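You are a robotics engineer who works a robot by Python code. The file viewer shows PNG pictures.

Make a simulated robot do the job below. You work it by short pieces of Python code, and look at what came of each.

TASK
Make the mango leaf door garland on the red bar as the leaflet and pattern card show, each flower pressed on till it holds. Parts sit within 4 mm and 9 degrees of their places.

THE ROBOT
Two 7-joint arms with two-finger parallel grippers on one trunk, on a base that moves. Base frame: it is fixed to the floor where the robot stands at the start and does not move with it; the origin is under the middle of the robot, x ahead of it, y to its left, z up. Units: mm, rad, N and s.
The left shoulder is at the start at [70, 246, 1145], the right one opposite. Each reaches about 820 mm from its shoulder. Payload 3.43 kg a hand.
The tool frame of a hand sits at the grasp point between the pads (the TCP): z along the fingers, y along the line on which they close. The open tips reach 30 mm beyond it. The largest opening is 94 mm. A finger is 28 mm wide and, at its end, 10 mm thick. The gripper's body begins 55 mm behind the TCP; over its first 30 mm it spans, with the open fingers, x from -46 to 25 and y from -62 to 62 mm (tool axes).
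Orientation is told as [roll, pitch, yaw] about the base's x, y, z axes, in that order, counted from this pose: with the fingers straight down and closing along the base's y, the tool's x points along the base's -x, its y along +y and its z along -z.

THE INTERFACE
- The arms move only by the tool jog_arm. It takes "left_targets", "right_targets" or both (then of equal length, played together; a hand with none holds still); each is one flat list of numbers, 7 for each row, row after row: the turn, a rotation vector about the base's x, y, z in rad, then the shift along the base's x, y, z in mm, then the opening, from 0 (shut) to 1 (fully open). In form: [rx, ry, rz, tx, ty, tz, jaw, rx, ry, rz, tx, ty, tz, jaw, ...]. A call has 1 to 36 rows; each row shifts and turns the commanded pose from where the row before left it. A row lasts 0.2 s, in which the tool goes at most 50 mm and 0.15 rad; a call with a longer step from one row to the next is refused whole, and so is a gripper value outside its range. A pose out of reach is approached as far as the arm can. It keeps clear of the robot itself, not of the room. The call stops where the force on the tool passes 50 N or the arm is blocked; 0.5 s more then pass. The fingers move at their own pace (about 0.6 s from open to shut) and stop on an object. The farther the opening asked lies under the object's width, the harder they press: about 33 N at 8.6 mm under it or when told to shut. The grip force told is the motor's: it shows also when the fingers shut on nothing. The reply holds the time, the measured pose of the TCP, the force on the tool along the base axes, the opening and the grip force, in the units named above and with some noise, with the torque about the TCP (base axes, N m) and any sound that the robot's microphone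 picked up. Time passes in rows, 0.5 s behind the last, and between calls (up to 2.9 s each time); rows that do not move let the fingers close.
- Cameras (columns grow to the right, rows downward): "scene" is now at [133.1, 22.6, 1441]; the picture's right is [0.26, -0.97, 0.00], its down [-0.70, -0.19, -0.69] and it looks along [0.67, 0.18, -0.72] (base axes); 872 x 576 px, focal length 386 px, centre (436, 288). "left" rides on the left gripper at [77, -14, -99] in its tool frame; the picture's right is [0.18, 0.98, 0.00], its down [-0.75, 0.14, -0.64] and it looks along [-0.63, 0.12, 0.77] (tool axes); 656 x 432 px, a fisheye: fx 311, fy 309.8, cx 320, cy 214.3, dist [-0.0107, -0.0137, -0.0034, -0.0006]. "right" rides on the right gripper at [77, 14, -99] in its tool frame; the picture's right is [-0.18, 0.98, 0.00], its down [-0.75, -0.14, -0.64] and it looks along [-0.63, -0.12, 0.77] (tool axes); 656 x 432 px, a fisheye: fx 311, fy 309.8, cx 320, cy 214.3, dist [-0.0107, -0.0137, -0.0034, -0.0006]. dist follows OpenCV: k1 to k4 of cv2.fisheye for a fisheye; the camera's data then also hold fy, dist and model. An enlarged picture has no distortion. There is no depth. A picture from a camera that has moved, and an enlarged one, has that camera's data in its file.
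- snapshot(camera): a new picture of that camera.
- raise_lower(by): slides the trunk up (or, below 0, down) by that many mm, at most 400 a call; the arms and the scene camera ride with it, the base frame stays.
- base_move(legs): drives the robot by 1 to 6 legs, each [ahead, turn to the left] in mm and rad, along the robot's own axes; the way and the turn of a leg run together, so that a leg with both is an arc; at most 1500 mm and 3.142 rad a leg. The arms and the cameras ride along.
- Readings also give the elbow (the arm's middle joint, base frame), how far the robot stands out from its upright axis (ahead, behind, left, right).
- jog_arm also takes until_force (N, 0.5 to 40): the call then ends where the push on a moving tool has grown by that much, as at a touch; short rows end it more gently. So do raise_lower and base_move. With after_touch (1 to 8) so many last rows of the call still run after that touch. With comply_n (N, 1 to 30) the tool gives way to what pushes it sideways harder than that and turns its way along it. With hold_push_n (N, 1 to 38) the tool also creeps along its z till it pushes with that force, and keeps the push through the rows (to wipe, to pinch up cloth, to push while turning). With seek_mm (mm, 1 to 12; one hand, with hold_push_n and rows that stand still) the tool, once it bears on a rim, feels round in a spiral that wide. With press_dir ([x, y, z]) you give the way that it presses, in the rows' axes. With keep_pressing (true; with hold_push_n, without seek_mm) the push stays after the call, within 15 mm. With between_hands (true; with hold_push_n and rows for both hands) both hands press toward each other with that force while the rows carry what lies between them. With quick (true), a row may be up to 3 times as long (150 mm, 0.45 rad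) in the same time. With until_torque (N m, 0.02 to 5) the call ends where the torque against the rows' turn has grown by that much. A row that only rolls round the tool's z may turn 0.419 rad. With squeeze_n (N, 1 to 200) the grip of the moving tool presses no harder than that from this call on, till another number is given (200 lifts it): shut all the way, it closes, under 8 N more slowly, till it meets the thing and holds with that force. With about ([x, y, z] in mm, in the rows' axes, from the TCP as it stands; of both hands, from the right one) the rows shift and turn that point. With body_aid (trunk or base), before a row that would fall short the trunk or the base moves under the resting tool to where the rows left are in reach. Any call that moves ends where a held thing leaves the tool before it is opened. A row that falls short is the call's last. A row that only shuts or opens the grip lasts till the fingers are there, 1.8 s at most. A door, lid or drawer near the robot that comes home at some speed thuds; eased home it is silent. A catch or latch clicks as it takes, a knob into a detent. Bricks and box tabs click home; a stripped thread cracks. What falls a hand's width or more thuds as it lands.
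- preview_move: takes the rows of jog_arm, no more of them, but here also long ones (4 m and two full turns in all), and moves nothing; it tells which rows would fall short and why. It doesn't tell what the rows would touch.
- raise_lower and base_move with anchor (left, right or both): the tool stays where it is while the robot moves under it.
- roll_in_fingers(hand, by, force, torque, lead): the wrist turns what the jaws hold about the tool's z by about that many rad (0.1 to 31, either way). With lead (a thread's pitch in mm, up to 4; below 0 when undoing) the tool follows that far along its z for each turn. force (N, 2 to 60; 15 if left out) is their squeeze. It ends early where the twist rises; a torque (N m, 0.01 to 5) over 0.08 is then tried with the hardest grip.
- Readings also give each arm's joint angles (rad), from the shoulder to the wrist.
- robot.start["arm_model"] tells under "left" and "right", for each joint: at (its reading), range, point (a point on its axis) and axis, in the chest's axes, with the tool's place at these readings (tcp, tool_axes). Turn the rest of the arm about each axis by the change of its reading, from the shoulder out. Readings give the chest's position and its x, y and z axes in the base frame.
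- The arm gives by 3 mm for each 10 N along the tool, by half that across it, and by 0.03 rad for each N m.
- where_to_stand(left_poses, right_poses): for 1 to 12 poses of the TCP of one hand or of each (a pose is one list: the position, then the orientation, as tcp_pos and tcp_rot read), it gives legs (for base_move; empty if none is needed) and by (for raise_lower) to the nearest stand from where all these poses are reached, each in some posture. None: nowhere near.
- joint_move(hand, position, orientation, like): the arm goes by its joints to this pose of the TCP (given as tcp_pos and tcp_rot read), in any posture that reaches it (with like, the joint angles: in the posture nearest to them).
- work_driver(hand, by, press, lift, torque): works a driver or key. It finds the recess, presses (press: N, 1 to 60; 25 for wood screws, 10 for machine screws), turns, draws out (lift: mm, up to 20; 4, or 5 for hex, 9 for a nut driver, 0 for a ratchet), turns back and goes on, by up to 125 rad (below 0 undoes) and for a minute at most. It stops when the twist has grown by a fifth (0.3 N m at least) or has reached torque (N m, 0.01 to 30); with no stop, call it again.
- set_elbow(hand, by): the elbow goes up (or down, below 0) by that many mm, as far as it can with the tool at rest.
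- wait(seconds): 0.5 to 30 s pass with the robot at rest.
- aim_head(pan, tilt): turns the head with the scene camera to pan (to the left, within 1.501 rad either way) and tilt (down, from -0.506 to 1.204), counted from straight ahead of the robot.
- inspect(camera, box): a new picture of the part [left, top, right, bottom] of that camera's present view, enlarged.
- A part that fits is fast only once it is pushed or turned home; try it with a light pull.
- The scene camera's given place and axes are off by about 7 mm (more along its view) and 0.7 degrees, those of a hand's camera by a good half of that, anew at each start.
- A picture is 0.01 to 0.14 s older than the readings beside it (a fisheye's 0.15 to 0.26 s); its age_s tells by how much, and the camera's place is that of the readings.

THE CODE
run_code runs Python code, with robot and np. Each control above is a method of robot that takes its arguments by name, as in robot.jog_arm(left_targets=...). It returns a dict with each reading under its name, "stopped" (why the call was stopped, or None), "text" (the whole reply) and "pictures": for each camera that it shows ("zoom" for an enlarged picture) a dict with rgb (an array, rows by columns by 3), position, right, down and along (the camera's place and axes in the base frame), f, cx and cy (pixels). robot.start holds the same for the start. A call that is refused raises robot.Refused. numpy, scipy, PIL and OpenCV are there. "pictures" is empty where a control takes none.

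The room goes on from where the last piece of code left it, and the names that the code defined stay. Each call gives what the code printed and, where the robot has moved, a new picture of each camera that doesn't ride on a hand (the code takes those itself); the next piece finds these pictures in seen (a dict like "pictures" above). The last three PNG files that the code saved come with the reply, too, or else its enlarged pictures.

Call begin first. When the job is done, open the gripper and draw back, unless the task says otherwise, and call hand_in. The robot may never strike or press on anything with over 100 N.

Request:
begin()

```text
The code runs in /workdir/runs/start0.
time: 0.0
left_tcp_pos: [466.7, 385.5, 1093.7]
left_tcp_rot: [0.001, 0.0, 0.0]
left_force: [0.7, 0.2, -0.8]
left_moment: [-0.01, 0.0, 0.01]
left_grip_width: 94.2
left_grip_force: 0.2
left_joint angles: [2.779, -0.119, -0.489, 1.772, 0.667, -1.312, -0.199]
left_elbow: [198.7, 225.2, 1404.7]
right_tcp_pos: [354.5, -56.2, 1115.8]
right_tcp_rot: [0.001, 0.001, 0.0]
right_force: [-0.2, -0.7, 0.8]
right_moment: [0.02, 0.0, 0.0]
right_grip_width: 93.9
right_grip_force: 0.0
right_joint angles: [2.958, 0.225, 0.747, 2.047, 0.054, -1.332, 1.243]
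right_elbow: [142.1, -291.4, 1422.1]
trunk travel left (down, up): [-725.0, 115.0]
robot x, y, heading: [-0.4, 3.5, 0.002]
stands out: [513.0, 272.0, 448.0, 361.0]
chest position: [-0.1, -0.3, 1145.8]
chest axes: [[1.0, 0.0, -0.0001], [0.0, 1.0, -0.0001], [0.0001, 0.0001, 1.0]]
head pan, tilt: [0.265, 0.806]
at 0 s; pictures: scene
```

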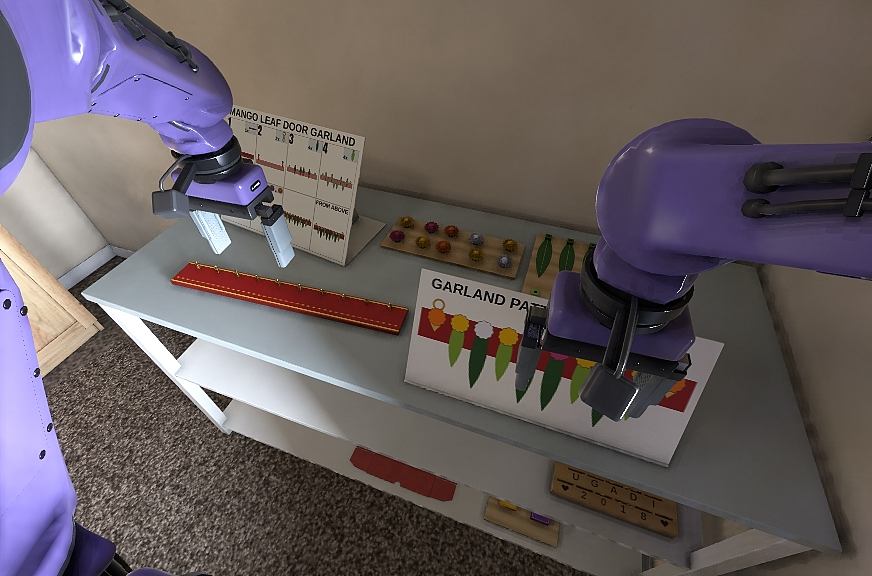

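```python
from PIL import Image
print(robot.start.keys())
print(robot.start['arm_model'])
def save(p,name):
    Image.fromarray(p['rgb']).save(name)
for c in ['left','right']:
    r=robot.snapshot(camera=c); print(r['text']); print(r['pictures'].keys())
    p=r['pictures'][c]; save(p,c+'.png'); print({k:v for k,v in p.items() if k!='rgb'})
r=robot.inspect(camera='scene',box=[210,95,390,275]); save(r['pictures']['zoom'],'z.png'); print({k:v for k,v in r['pictures']['zoom'].items() if k!='rgb'})
```

```text
dict_keys(['stopped', 'text', 'time', 'left_tcp_pos', 'left_tcp_rot', 'left_force', 'left_moment', 'left_grip_width', 'left_grip_force', 'left_joint angles', 'left_elbow', 'right_tcp_pos', 'right_tcp_rot', 'right_force', 'right_moment', 'right_grip_width', 'right_grip_force', 'right_joint angles', 'right_elbow', 'trunk travel left (down, up)', 'robot x, y, heading', 'stands out', 'chest position', 'chest axes', 'head pan, tilt', 'pictures', 'arm_model'])
{'left': {'at': [2.77926, -0.11903, -0.48939, 1.77203, 0.66741, -1.31284, -0.19844], 'range': [[-1.15192, 2.96706], [-0.40143, 2.56563], [-2.56563, 2.56563], [0.03491, 2.51327], [-2.86234, 2.86234], [-2.86234, 2.86234], [-3.00197, 3.00197]], 'point': [[69.9, 177.0, 0.1], [69.9, 246.2, 0.1], [100.4, 235.9, 80.7], [196.8, 225.6, 261.2], [293.1, 276.4, 239.5], [465.5, 385.9, 139.2], [465.5, 385.9, 84.2]], 'axis': [[0.0, -1.0, -0.0001], [-0.9351, 0.0, 0.3543], [-0.3518, 0.1188, -0.9285], [-0.4025, 0.8763, 0.2647], [-0.7578, -0.4812, 0.4408], [0.17, -0.8491, 0.5001], [-0.0008, -0.0002, 1.0]], 'slides': [False, False, False, False, False, False, False], 'tcp': [465.6, 385.9, -50.8], 'tool_axes': [[-1.0, 0.0004, -0.0008], [0.0004, 1.0, 0.0002], [0.0008, 0.0002, -1.0]]}, 'right': {'at': [2.95798, 0.22462, 0.7463, 2.04797, 0.05411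, -1.33221, 1.24302], 'range': [[-1.15192, 2.96706], [-0.40143, 2.56563], [-2.56563, 2.56563], [0.03491, 2.51327], [-2.86234, 2.86234], [-2.86234, 2.86234], [-3.00197, 3.00197]], 'point': [[69.9, -177.2, 0.1], [69.9, -246.4, 0.1], [85.3, -265.7, 83.3], [143.6, -291.2, 278.0], [221.0, -214.2, 257.8], [353.9, -57.2, 160.6], [353.9, -57.2, 105.6]], 'axis': [[0.0, -1.0, -0.0001], [0.9832, 0.0, -0.1824], [0.1778, -0.2228, 0.9585], [-0.6376, 0.7158, 0.2847], [0.5841, 0.6902, -0.4271], [0.82, -0.2787, -0.5], [0.0003, 0.0002, -1.0]], 'slides': [False, False, False, False, False, False, False], 'tcp': [353.9, -57.2, -29.4], 'tool_axes': [[-1.0, 0.0, -0.0003], [0.0, 1.0, 0.0002], [0.0003, 0.0002, -1.0]]}}
taken
dict_keys(['left'])
{'position': array([ 387.1,  373.4, 1194.3]), 'right': array([-1.837e-01,  9.830e-01,  7.000e-04]), 'down': array([0.7539, 0.1404, 0.6418]), 'along': array([ 0.6309,  0.1184, -0.7668]), 'f': 311.0, 'cx': 320.0, 'cy': 214.3, 'fy': 309.8, 'dist': array([-0.0107, -0.0137, -0.0034, -0.0006]), 'model': 'fisheye', 'age_s': 0.188}
taken
dict_keys(['right'])
{'position': array([ 277.7,  -43.1, 1214.7]), 'right': array([ 1.847e-01,  9.828e-01, -1.000e-04]), 'down': array([ 0.7534, -0.1415,  0.6422]), 'along': array([ 0.631 , -0.1187, -0.7666]), 'f': 311.0, 'cx': 320.0, 'cy': 214.3, 'fy': 309.8, 'dist': array([-0.0107, -0.0137, -0.0034, -0.0006]), 'model': 'fisheye', 'age_s': 0.212}
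{'position': array([ 133.1,   22.6, 1441. ]), 'right': array([ 0.2614, -0.9652,  0.    ]), 'down': array([-0.6968, -0.1887, -0.692 ]), 'along': array([ 0.6679,  0.1809, -0.7219]), 'f': 1235.2, 'cx': 871.2, 'cy': 617.6, 'age_s': 0.039}
at 0 s; pictures: left.png, right.png, z.png
```

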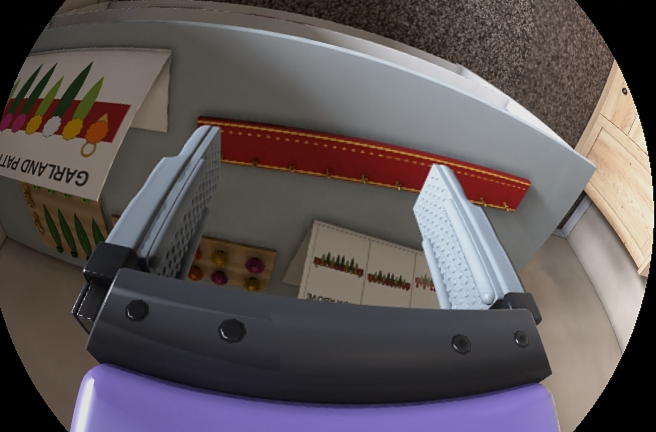

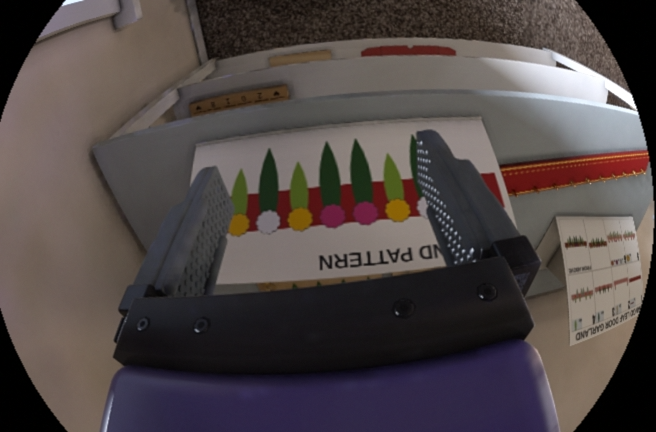

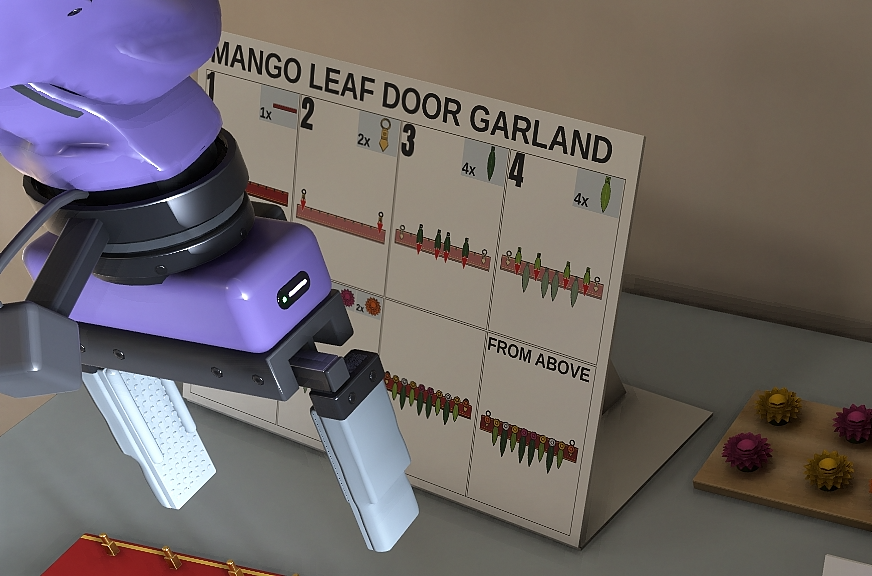

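```python
import cv2, json
from scipy.spatial.transform import Rotation as Rot
R0=np.array([[-1,0,0],[0,1,0],[0,0,-1.]])
def rpy2R(rpy): return Rot.from_euler('xyz',rpy).as_matrix()@R0
def R2rpy(R): return Rot.from_matrix(R@R0.T).as_euler('xyz')
S={'r':robot.start}
def upd(r):
    if 'left_tcp_pos' in r: S['r']=r
    return r
def brief(r,h=None):
    for hh in ([h] if h else ['left','right']):
        print(hh,'pos',r[hh+'_tcp_pos'],'rot',r[hh+'_tcp_rot'],'F',r[hh+'_force'],'w',r[hh+'_grip_width'],'gf',r[hh+'_grip_force'])
    print('t',r['time'],'stopped',r['stopped'])
r=robot.preview_move(left_targets=[0,0,0,-120,170,40,1],right_targets=[0,0,0,-40,-350,20,1]); print(r['text'])
```

```text
every row is in reach
at 0 s; pictures: scene
```

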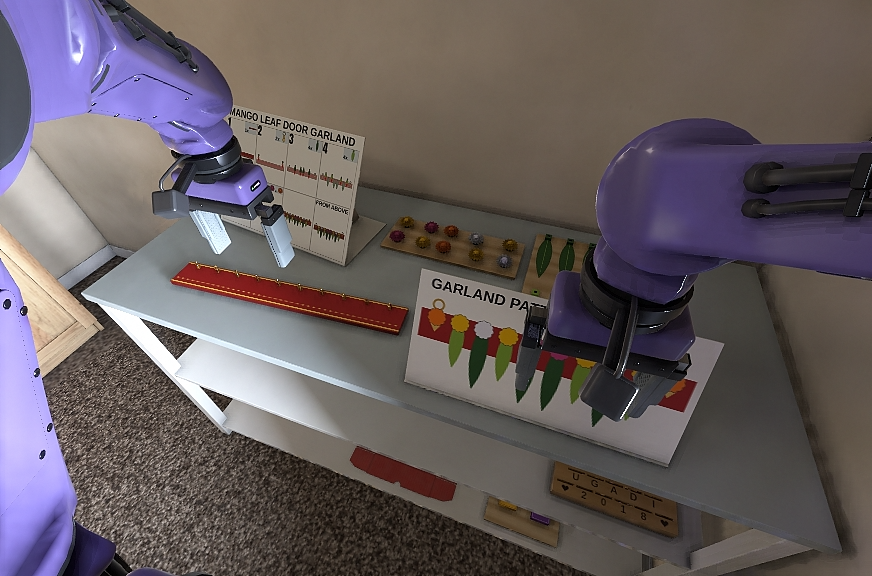

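```python
def rows(n,rot,sh,jaw):
    return list(np.concatenate([np.array(rot)/n,np.array(sh)/n,[jaw]]))*n
r=upd(robot.jog_arm(left_targets=rows(8,[0,0,0],[-160,150,30],1),right_targets=rows(8,[0,0,0],[-70,-250,20],1))); brief(r); print(r['text'])
r=robot.inspect(camera='scene',box=[205,95,385,275]); save(r['pictures']['zoom'],'z.png')
r=robot.inspect(camera='scene',box=[390,250,740,480]); save(r['pictures']['zoom'],'z2.png')
r=robot.inspect(camera='scene',box=[370,190,700,350]); save(r['pictures']['zoom'],'z3.png')
```

```text
left pos [408.1, 441.7, 1104.7] rot [0.001, 0.001, -0.002] F [1.0, -0.4, -0.7] w 94.2 gf 0.0
right pos [329.9, -142.9, 1123.0] rot [0.001, 0.002, 0.0] F [-0.4, 0.1, -0.3] w 93.9 gf 0.1
t 1.4 stopped stopped in row 5 (right hand): the arm was blocked (forearm on something outside); the commanded pose is now the measured one
time: 1.4
left_tcp_pos: [408.1, 441.7, 1104.7]
left_tcp_rot: [0.001, 0.001, -0.002]
left_force: [1.0, -0.4, -0.7]
left_moment: [0.04, 0.06, 0.01]
left_grip_width: 94.2
left_grip_force: 0.0
left_joint angles: [2.862, -0.105, -0.656, 1.881, 0.646, -1.312, -0.379]
left_elbow: [170.5, 233.8, 1418.3]
right_tcp_pos: [329.9, -142.9, 1123.0]
right_tcp_rot: [0.001, 0.002, 0.0]
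right_force: [-0.4, 0.1, -0.3]
right_moment: [0.02, 0.0, 0.01]
right_grip_width: 93.9
right_grip_force: 0.1
right_joint angles: [2.96, 0.667, 0.754, 2.25, -0.171, -1.552, 1.447]
right_elbow: [135.0, -409.9, 1376.4]
left joints allow a turn about the tool's z of: [2.793, -1.745]
right joints allow a turn about the tool's z of: [1.571, -5.76]
the right forearm leant on something, up to 39 N
trunk travel left (down, up): [-726.0, 114.0]
robot x, y, heading: [-0.4, 3.5, 0.002]
stands out: [461.0, 272.0, 503.0, 485.0]
chest position: [0.3, 1.2, 1143.3]
chest axes: [[1.0, -0.0003, -0.0004], [0.0003, 1.0, -0.001], [0.0004, 0.001, 1.0]]
head pan, tilt: [0.265, 0.806]
stops so far: 1
stopped in row 5 (right hand): the arm was blocked (forearm on something outside); the commanded pose is now the measured one
at 1 s; pictures: scene, z.png, z2.png, z3.png
```

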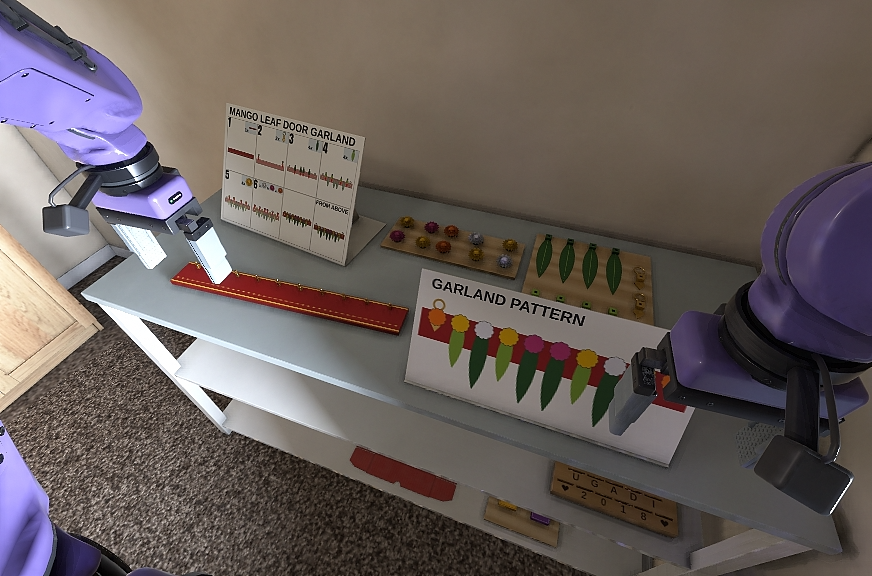

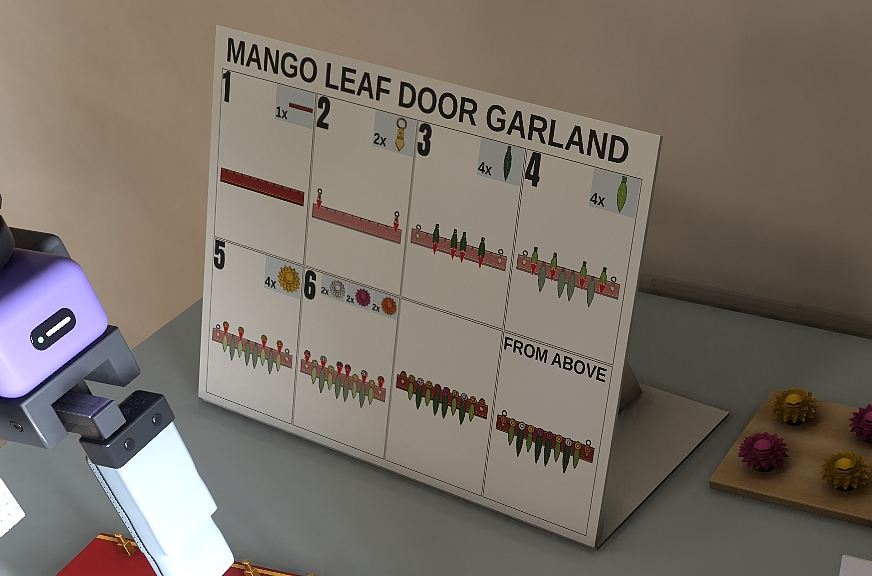

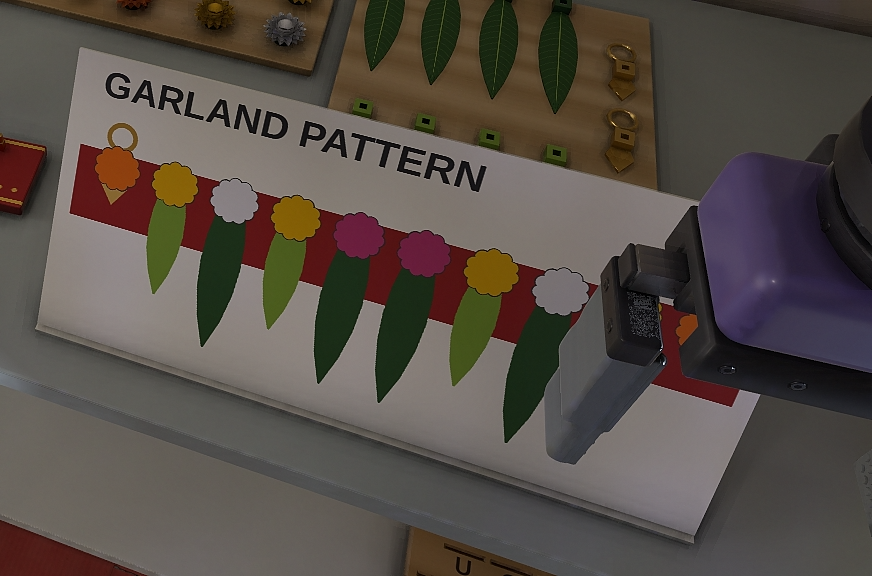

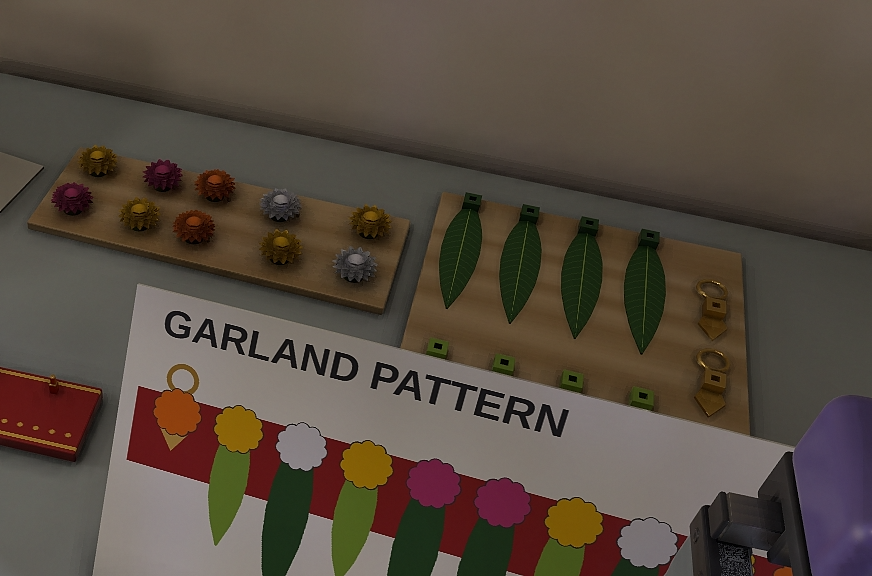

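```python
r=upd(robot.jog_arm(right_targets=rows(6,[0,0,0],[15,70,0],1))); brief(r); print(r['stands out'], r['right_elbow'])
r=upd(robot.aim_head(pan=-1.0,tilt=0.5)); save(r['pictures']['scene'],'a.png')
r=upd(robot.aim_head(pan=1.3,tilt=0.6)); save(r['pictures']['scene'],'b.png')
r=upd(robot.aim_head(pan=0.265,tilt=0.806))
```

```text
left pos [408.8, 439.0, 1104.9] rot [0.001, 0.0, 0.0] F [0.4, 0.0, 0.3] w 94.2 gf 0.0
right pos [343.3, -74.7, 1122.0] rot [0.0, 0.001, 0.0] F [0.0, -0.5, -0.3] w 93.9 gf 0.0
t 3.2 stopped None
[462.0, 272.0, 501.0, 440.0] [195.1, -365.6, 1378.7]
Traceback (most recent call last):
  File "code4", line 3, in <module>
    r=upd(robot.aim_head(pan=-1.0,tilt=0.5)); save(r['pictures']['scene'],'a.png')
                                                   ~~~~~~~~~~~~~^^^^^^^^^
KeyError: 'scene'
at 5 s; pictures: scene
```

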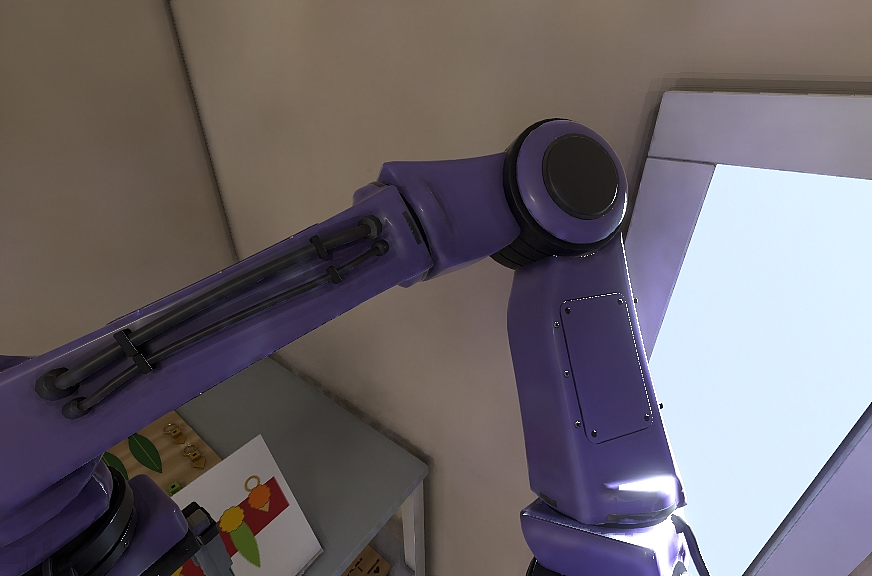

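```python
def snap(c,name=None):
    p=robot.snapshot(camera=c)['pictures'][c]
    if name: save(p,name)
    return p
def zoom(c,box,name=None):
    p=robot.inspect(camera=c,box=[float(b) for b in box])['pictures']['zoom']
    if name: save(p,name)
    return p
r=upd(robot.aim_head(pan=1.3,tilt=0.7)); snap('scene','b.png')
r=upd(robot.aim_head(pan=0.6,tilt=0.6)); p=snap('scene','c.png')
```

```text
at 9 s; pictures: scene, b.png, c.png
```

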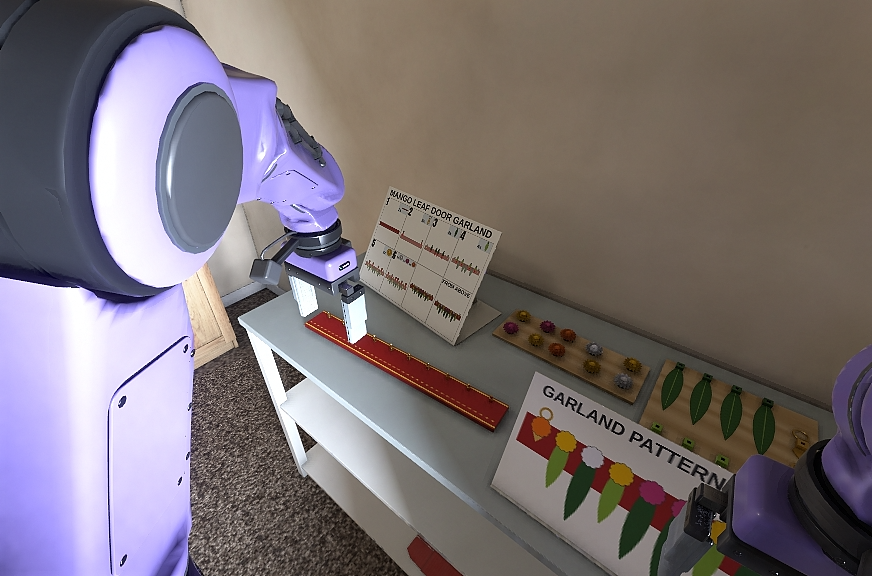

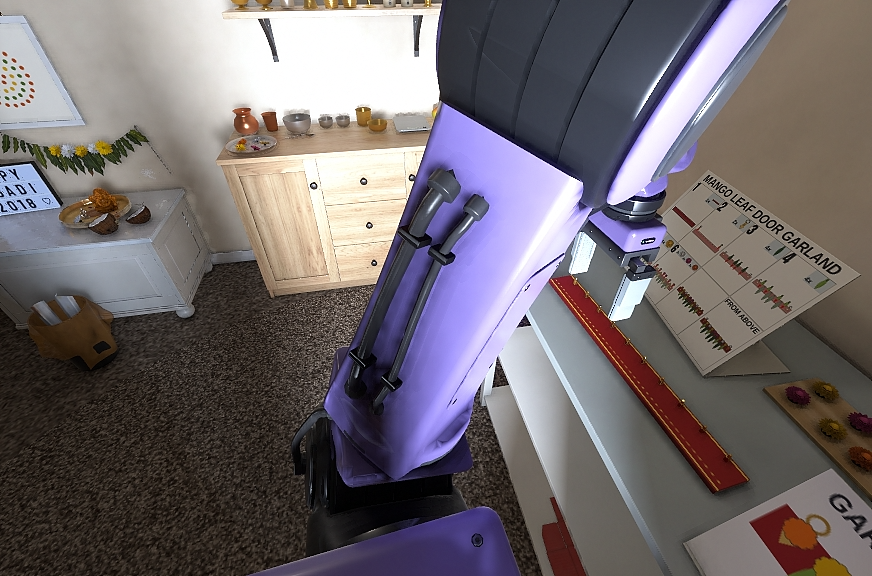

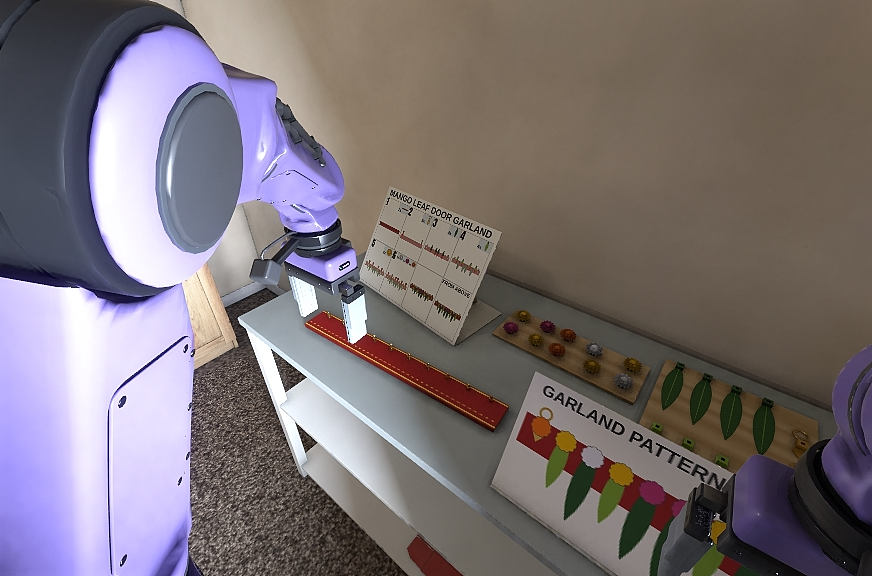

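```python
zoom('scene',[375,190,450,260],'a.png'); zoom('scene',[425,215,500,290],'b.png'); zoom('scene',[355,235,475,345],'c.png')
```

```text
at 9 s; pictures: a.png, b.png, c.png
```

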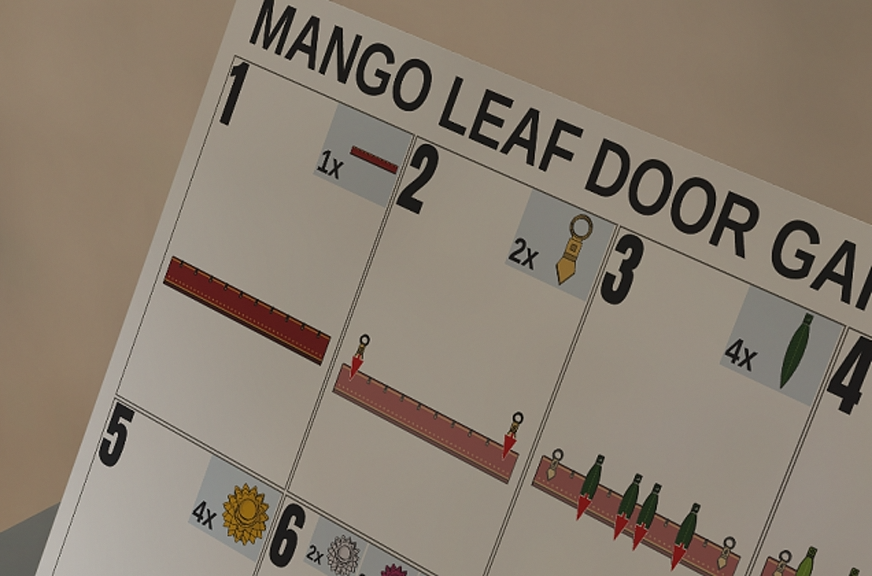

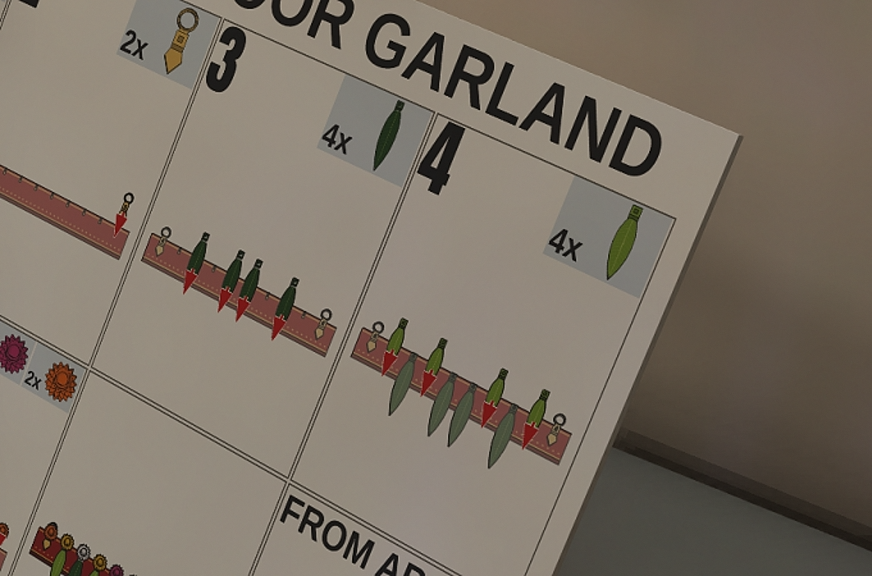

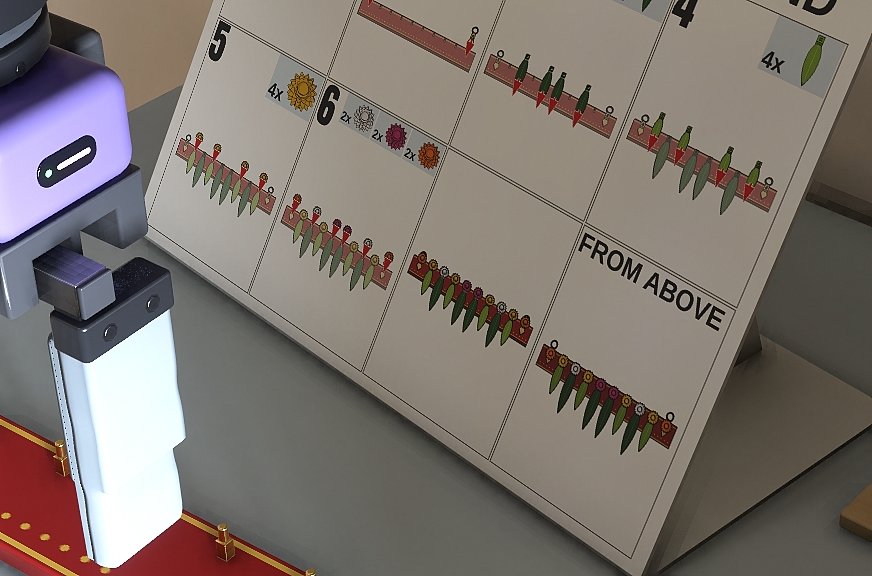

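```python
def ray(p,u,v):
    x=(u-p['cx'])/p['f']; y=(v-p['cy'])/p.get('fy',p['f'])
    if p.get('model')=='fisheye':
        td=np.hypot(x,y); th=td; k=p['dist']
        for _ in range(20):
            th=td/(1+k[0]*th**2+k[1]*th**4+k[2]*th**6+k[3]*th**8)
        s=np.sin(th)/max(td,1e-9)
        d=np.array([x*s,y*s,np.cos(th)])
    else: d=np.array([x,y,1.])
    D=d[0]*np.array(p['right'])+d[1]*np.array(p['down'])+d[2]*np.array(p['along'])
    return np.array(p['position'],float),D/np.linalg.norm(D)
def proj(p,X):
    d=np.array(X,float)-np.array(p['position'])
    x,y,z=d@np.array(p['right']),d@np.array(p['down']),d@np.array(p['along'])
    if p.get('model')=='fisheye':
        rr=np.hypot(x,y); th=np.arctan2(rr,z); k=p['dist']
        td=th*(1+k[0]*th**2+k[1]*th**4+k[2]*th**6+k[3]*th**8)
        return np.array([p['cx']+p['f']*td*x/rr,p['cy']+p['fy']*td*y/rr])
    return np.array([p['cx']+p['f']*x/z,p['cy']+p.get('fy',p['f'])*y/z])
def onz(p,u,v,z):
    o,d=ray(p,u,v); return o+d*(z-o[2])/d[2]
def tri(obs):
    A=np.zeros((3,3)); b=np.zeros(3); L=[]
    for p,u,v in obs:
        o,d=ray(p,u,v); M=np.eye(3)-np.outer(d,d); A+=M; b+=M@o; L.append((M,o))
    X=np.linalg.solve(A,b)
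    return X,[round(float(np.linalg.norm(M@(X-o))),2) for M,o in L]
np.set_printoptions(precision=2,suppress=True,linewidth=160)
r=upd(robot.aim_head(pan=0.265,tilt=0.806))
ps=snap('scene'); pl=snap('left','l.png')
za=zoom('scene',[290,265,420,350],'a.png')
zb=zoom('scene',[375,200,530,300],'b.png')
```

```text
at 10 s; pictures: scene, l.png, a.png, b.png
```

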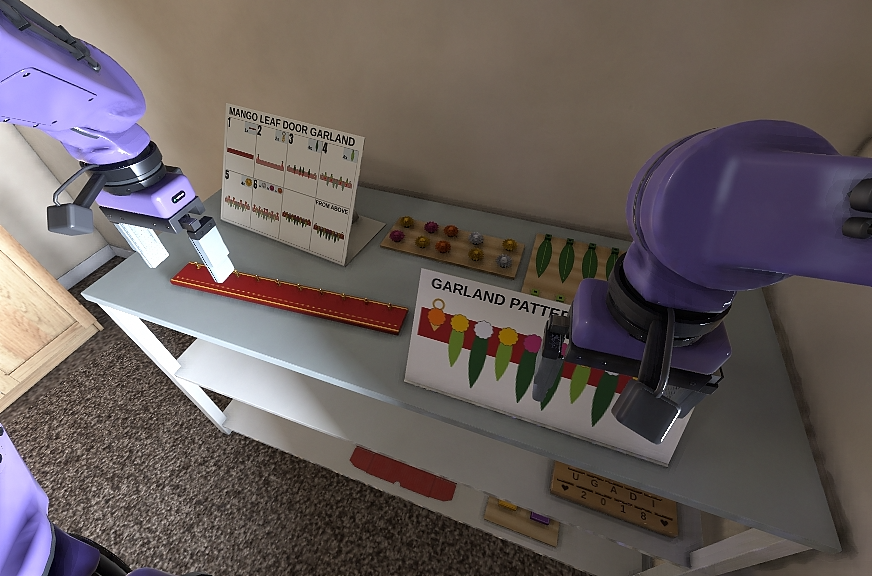

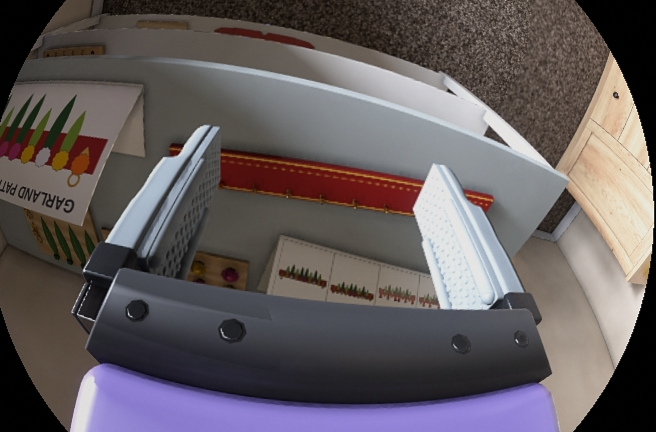

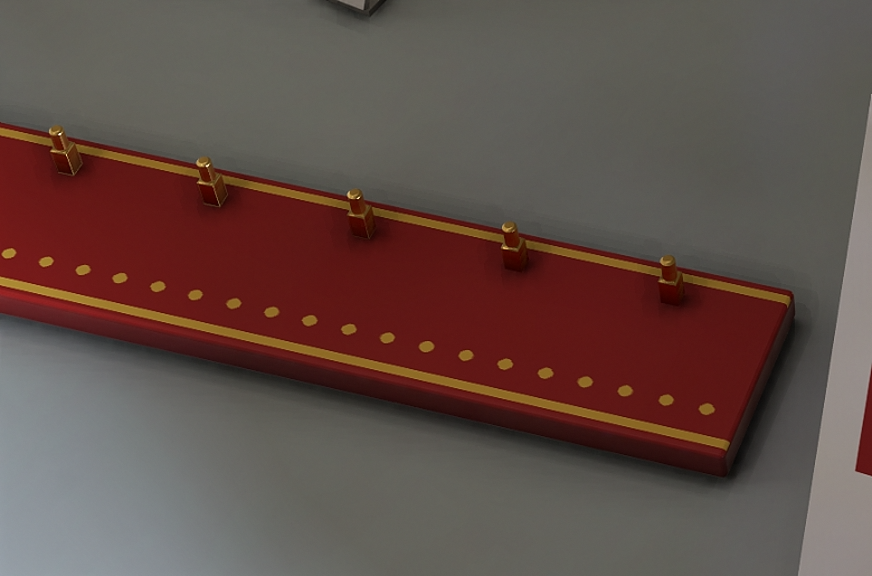

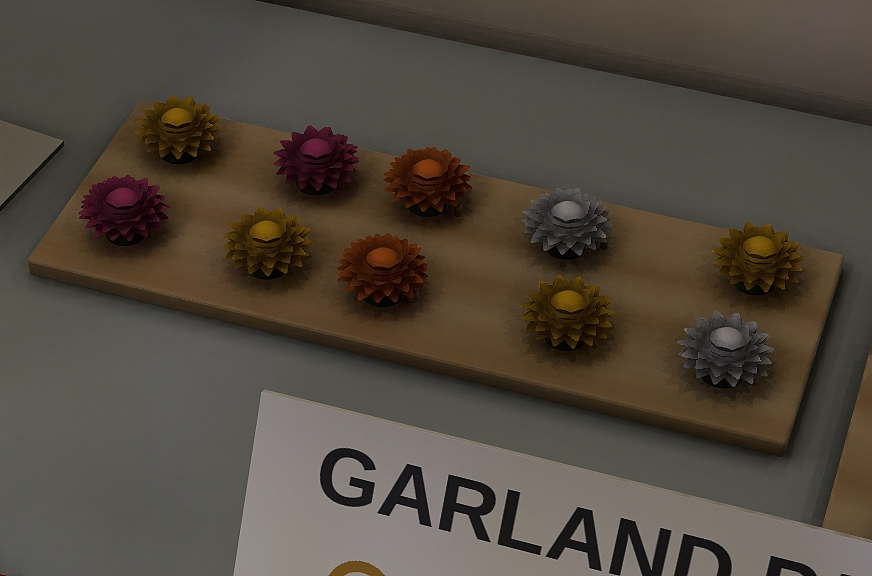

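```python
for n,a,b in [('table corner',(82,293),(569,178)),('bar RF',(398,331),(171,145)),('bar LF',(171,280),(494,196)),('card BL',(404,381),(143,84)),('leaflet BR',(345,265),(279,236)),('mag',(397,235),(230,275)),('card TL',(421,269),(88,226))]:
    print(n,tri([(ps,*a),(pl,*b)]))
```

```text
table corner (array([444.18, 819.48, 898.86]), [5.36, 5.36])
bar RF (array([579.76, 227.74, 795.27]), [7.84, 7.84])
bar LF (array([563.49, 768.75, 819.64]), [11.42, 11.42])
card BL (array([477.25, 180.72, 789.82]), [5.69, 5.69])
leaflet BR (array([750.46, 423.95, 785.24]), [4.85, 4.85])
mag (array([876.12, 329.4 , 801.13]), [6.05, 6.05])
card TL (array([596.11, 175.01, 976.4 ]), [3.05, 3.05])
at 10 s; pictures: none, as the robot has not moved
```

```python
JAW={'left':1.0,'right':1.0}
def pose(h):
    r=S['r']; return np.array(r[h+'_tcp_pos'],float),rpy2R(r[h+'_tcp_rot'])
def mkrows(dp,rv,jaw,step=30,rstep=0.1,ease=True):
    n=int(max(1,np.ceil(np.linalg.norm(dp)/step),np.ceil(np.linalg.norm(rv)/rstep)))
    if ease and n>=3:
        w=np.array([0.35,0.7]+[1.0]*(n-1)+[0.7,0.35]); w/=w.sum()
    else: w=np.ones(n)/n
    return [[float(x) for x in list(np.array(rv)*a)+list(np.array(dp)*a)+[jaw]] for a in w]
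def play(h,R_,**kw):
    r=None
    for i in range(0,len(R_),36):
        r=upd(robot.jog_arm(**{h+'_targets':sum(R_[i:i+36],[])},**kw))
        if r['stopped']: break
    return r
def goto(h,pos=None,rpy=None,jaw=None,step=30,rstep=0.1,R=None,quiet=False,**kw):
    p0,Rc=pose(h)
    if jaw is not None: JAW[h]=jaw
    dp=np.zeros(3) if pos is None else np.array(pos,float)-p0
    if rpy is not None: R=rpy2R(rpy)
    rv=np.zeros(3) if R is None else Rot.from_matrix(R@Rc.T).as_rotvec()
    r=play(h,mkrows(dp,rv,JAW[h],step,rstep),**kw)
    if not quiet or r['stopped']: brief(r,h)
    return r
V=[]
for P in [(450,620,1080),(470,300,1090)]:
    r=goto('left',P,[0,0,0]); V.append(snap('left','v%d.png'%len(V)))
```

```text
left pos [449.0, 621.6, 1081.2] rot [-0.001, 0.0, 0.0] F [0.7, 1.3, -0.7] w 94.2 gf 0.0
t 12.8 stopped None
left pos [471.0, 299.7, 1087.7] rot [-0.004, -0.003, 0.0] F [0.1, 0.5, -0.2] w 94.2 gf 0.0
t 16.2 stopped None
at 16 s; pictures: scene, v0.png, v1.png
```

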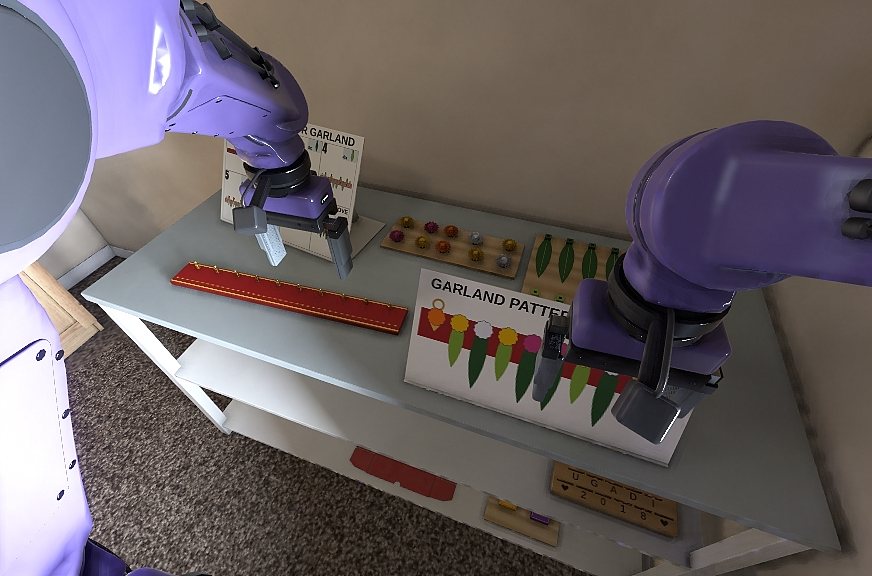

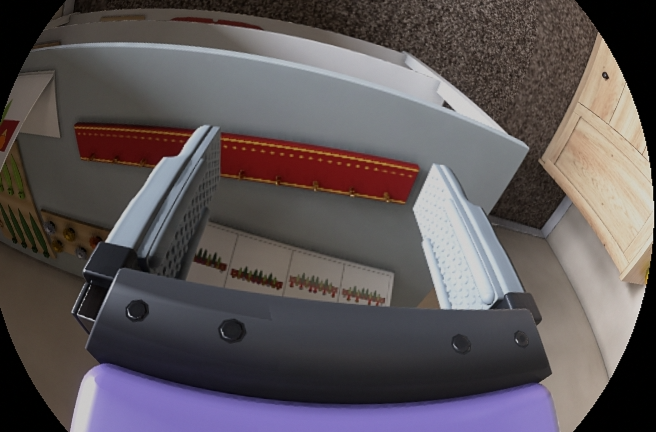

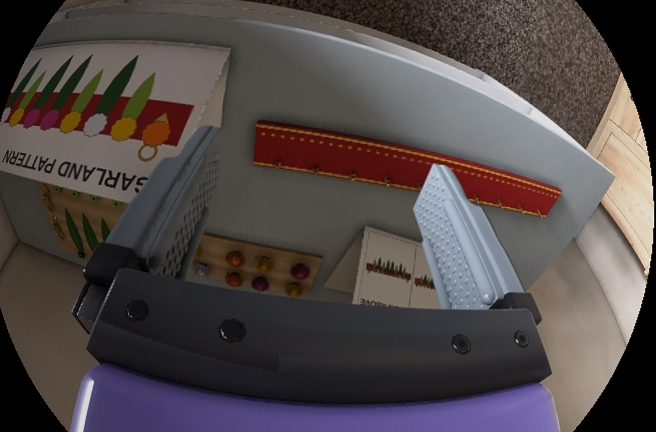

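```python
for n,s,a,b in [('table corner',(82,293),(529,148),(615,175)),('bar RF',(398,331),(74,125),(256,122)),('bar LF',(171,280),(419,167),(562,190)),('bar RB',(408,308),(80,159),(253,164)),('card BL',(404,381),(55,71),(231,48)),('mag',(397,235),(96,242),(301,271))]:
    print(n,tri([(V[0],*a),(V[1],*b)]),tri([(ps,*s),(V[0],*a),(V[1],*b)]))
for n,s,b in [('leaflet BR',(345,265),(364,226)),('white F',(504,260),(203,270)),('card TL',(421,269),(160,205))]:
    print(n,tri([(ps,*s),(V[1],*b)]))
```

```text
table corner (array([489.67, 983.13, 781.04]), [2.12, 2.12]) (array([489.42, 955.62, 801.49]), [11.23, 8.26, 7.3])
bar RF (array([571.01, 227.62, 796.68]), [0.92, 0.92]) (array([574.58, 226.94, 799.96]), [9.5, 4.03, 5.58])
bar LF (array([565.47, 788.83, 801.54]), [1.39, 1.39]) (array([569.64, 782.73, 807.06]), [13.54, 6.65, 7.52])
bar RB (array([636.47, 229.04, 800.96]), [0.49, 0.49]) (array([641.32, 226.54, 800.47]), [7.82, 3.21, 4.8])
card BL (array([473.35, 181.6 , 784.34]), [1.47, 1.47]) (array([476.22, 181.73, 787.98]), [7.6, 3.07, 5.01])
mag (array([713.3 , 318.32, 916.72]), [4.87, 4.87]) (array([750.11, 299.  , 896.55]), [22.95, 13.8, 22.79])
leaflet BR (array([746.01, 425.02, 786.27]), [7.72, 7.72])
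white F (array([1110.23,   60.05,  615.93]), [26.47, 26.47])
card TL (array([578.6 , 170.43, 990.62]), [5.32, 5.32])
at 16 s; pictures: none, as the robot has not moved
```

```python
for n,s,z in [('mag F',(397,235),815),('yel BL',(406,221),815),('white F',(504,260),815),('yel BR',(510,244),815),('dark1 hub',(549,238),805),('dark4 hub',(616,251),805),('light1 hub',(535,293),805),('light4',(613,311),805),('hang1',(641,277),805),('hang2',(640,304),805),('table back',(450,207),785),('table back2',(750,266),785),('table FR',(840,552),785),('table front',(400,403),785),('card BR',(669,467),785)]:
    print(n,onz(ps,*s,z))
print(robot.where_to_stand(left_poses=[[880,300,830,0,0,0],[880,80,830,0,0,0],[620,750,830,0,0,0],[620,260,830,0,0,0]])['text'])
print(robot.where_to_stand(left_poses=[[880,300,830,0,0,0]])['text'])
print(robot.where_to_stand(left_poses=[[880,-150,830,0,0,0]])['text'])
print(robot.where_to_stand(right_poses=[[880,-150,830,0,0,0]])['text'])
```

```text
mag F [869.06 325.75 815.  ]
yel BL [932.34 322.08 815.  ]
white F [845.27  44.86 815.  ]
yel BR [909.09  38.84 815.  ]
dark1 hub [972.29 -55.76 805.  ]
dark4 hub [ 963.61 -221.66  805.  ]
light1 hub [764.49 -38.08 805.  ]
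light4 [ 754.63 -205.38  805.  ]
hang1 [ 881.29 -273.56  805.  ]
hang2 [ 791.18 -263.51  805.  ]
table back [1069.63  232.73  785.  ]
table back2 [1016.98 -548.54  785.  ]
table FR [ 387.78 -503.73  785.  ]
table front [441.17 174.01 785.  ]
card BR [ 448.88 -285.48  785.  ]
legs: [[0.0, 0.983], [270.4, 0.0], [0.0, -2.03]]
by: 0.0
legs: [[0.0, 0.785], [212.1, 0.0], [0.0, -1.833]]
by: 0.0
legs: [[0.0, -1.107], [167.7, 0.0], [0.0, 0.059]]
by: -100.0
legs: [[0.0, 0.464], [167.7, 0.0], [0.0, 0.583]]
by: -100.0
at 16 s; pictures: scene
```

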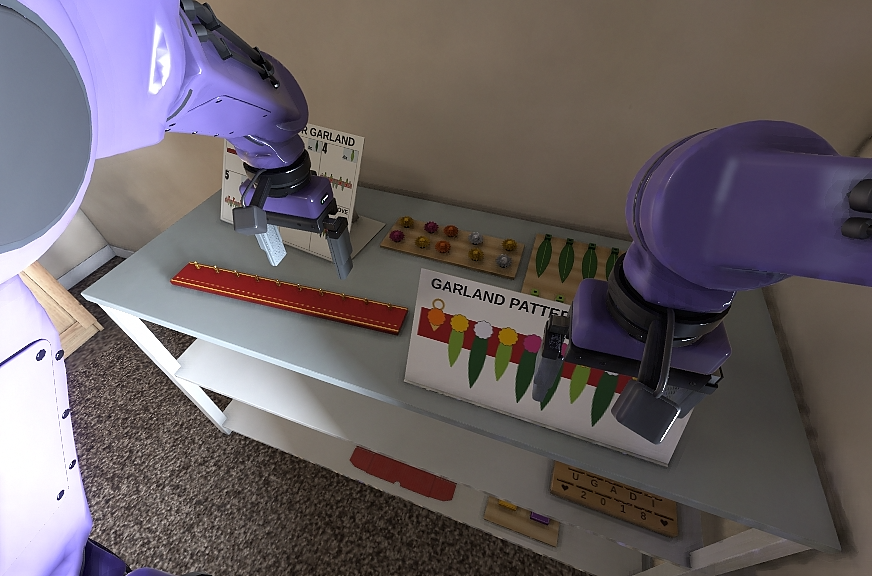

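```python
r=upd(robot.aim_head(pan=0.0,tilt=1.2)); pd=snap('scene','a.png'); print({k:v for k,v in pd.items() if k!='rgb'})
r=upd(robot.aim_head(pan=0.9,tilt=1.2)); pd2=snap('scene','b.png')
```

```text
{'position': array([ 109.1,    0.1, 1412.5]), 'right': array([ 0., -1.,  0.]), 'down': array([-0.93,  0.  , -0.36]), 'along': array([ 0.36,  0.  , -0.93]), 'f': 386.0, 'cx': 436.0, 'cy': 288.0, 'age_s': 0.037}
at 19 s; pictures: scene, a.png, b.png
```

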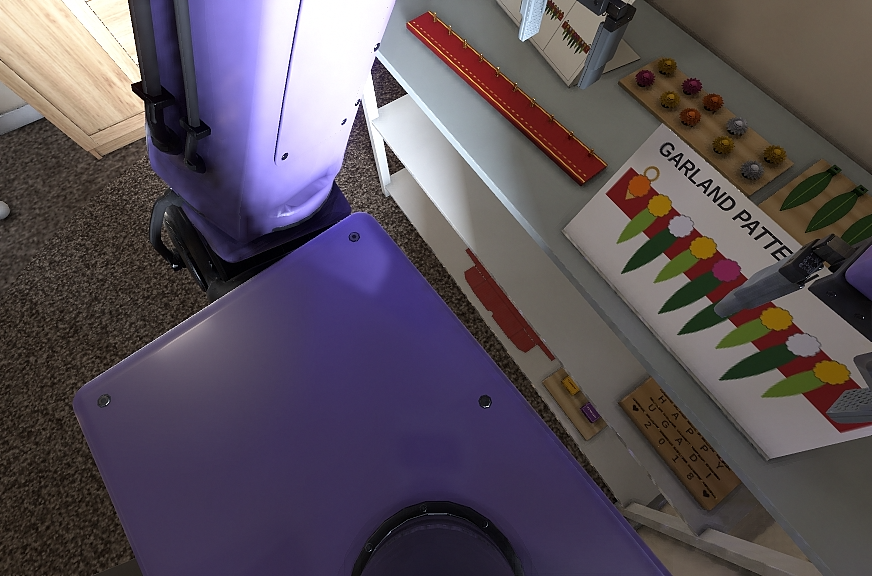

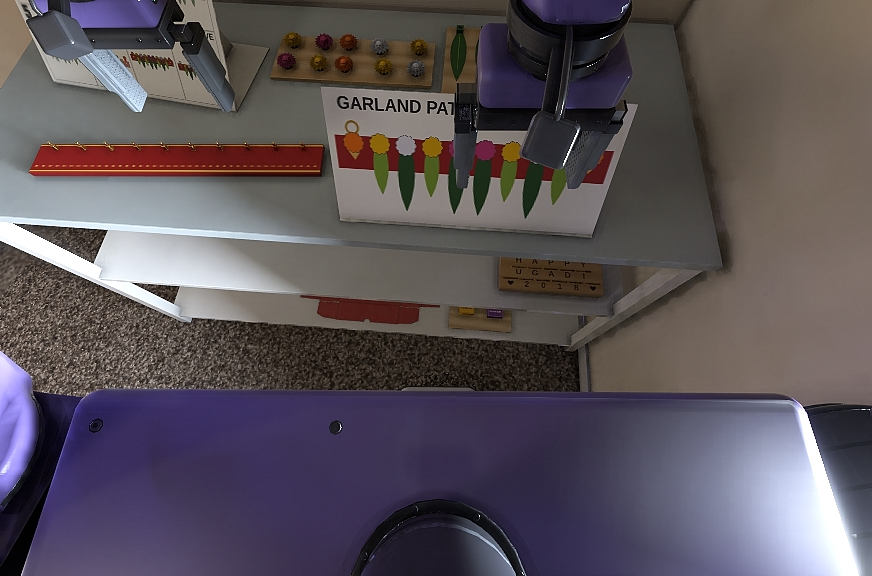

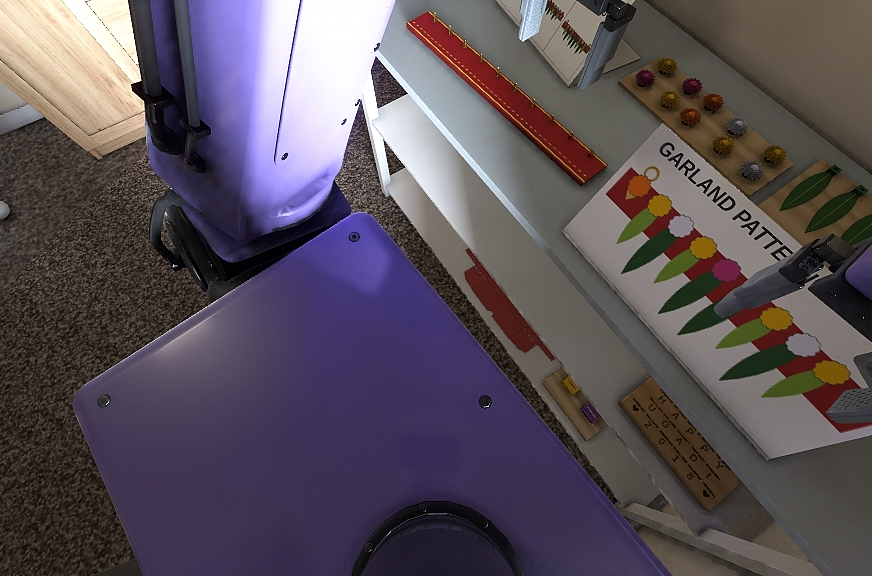

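```python
print(robot.preview_move(left_targets=[0,0.6,0,0,0,20,1])['text'])
r=goto('left',(470,300,1110),[0,0.6,0]); pb=snap('left','a.png'); print(r['left_joint angles'])
AM=robot.start['arm_model']
def fk(h,q):
    m=AM[h]; Rm=np.eye(3); t=np.zeros(3); pts=[]
    for i in range(7):
        a=np.array(m['axis'][i]); a=a/np.linalg.norm(a); p=np.array(m['point'][i])
        pts.append(Rm@p+t)
        Ri=Rot.from_rotvec(a*(q[i]-m['at'][i])).as_matrix()
        t=Rm@(p-Ri@p)+t; Rm=Rm@Ri
    return Rm@np.array(m['tcp'])+t, Rm@np.array(m['tool_axes']).T, np.array(pts)
def chest(r=None):
    r=r or S['r']; return np.array(r['chest position']),np.array(r['chest axes']).T
c,C=chest(); p,Rm,pts=fk('left',r['left_joint angles']); print(C@p+c,R2rpy(C@Rm),pts@C.T+c,r['left_elbow'])
```

```text
every row is in reach
left pos [470.1, 299.9, 1112.3] rot [0.0, 0.602, -0.005] F [0.9, -0.5, 0.9] w 94.2 gf 0.1
t 21.7 stopped None
[2.508, -0.11, -0.279, 1.349, 0.916, -2.239, 0.545]
[ 470.26  299.75 1112.88] [ 0.   0.6 -0. ] [[  69.7   177.3  1146.09]
 [  69.7   246.5  1146.09]
 [ 120.74  236.98 1215.64]
 [ 263.54  222.77 1361.88]
 [ 371.97  243.81 1350.63]
 [ 577.35  299.11 1269.82]
 [ 546.33  299.32 1224.4 ]] [264.1, 223.0, 1360.2]
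at 22 s; pictures: scene, a.png
```

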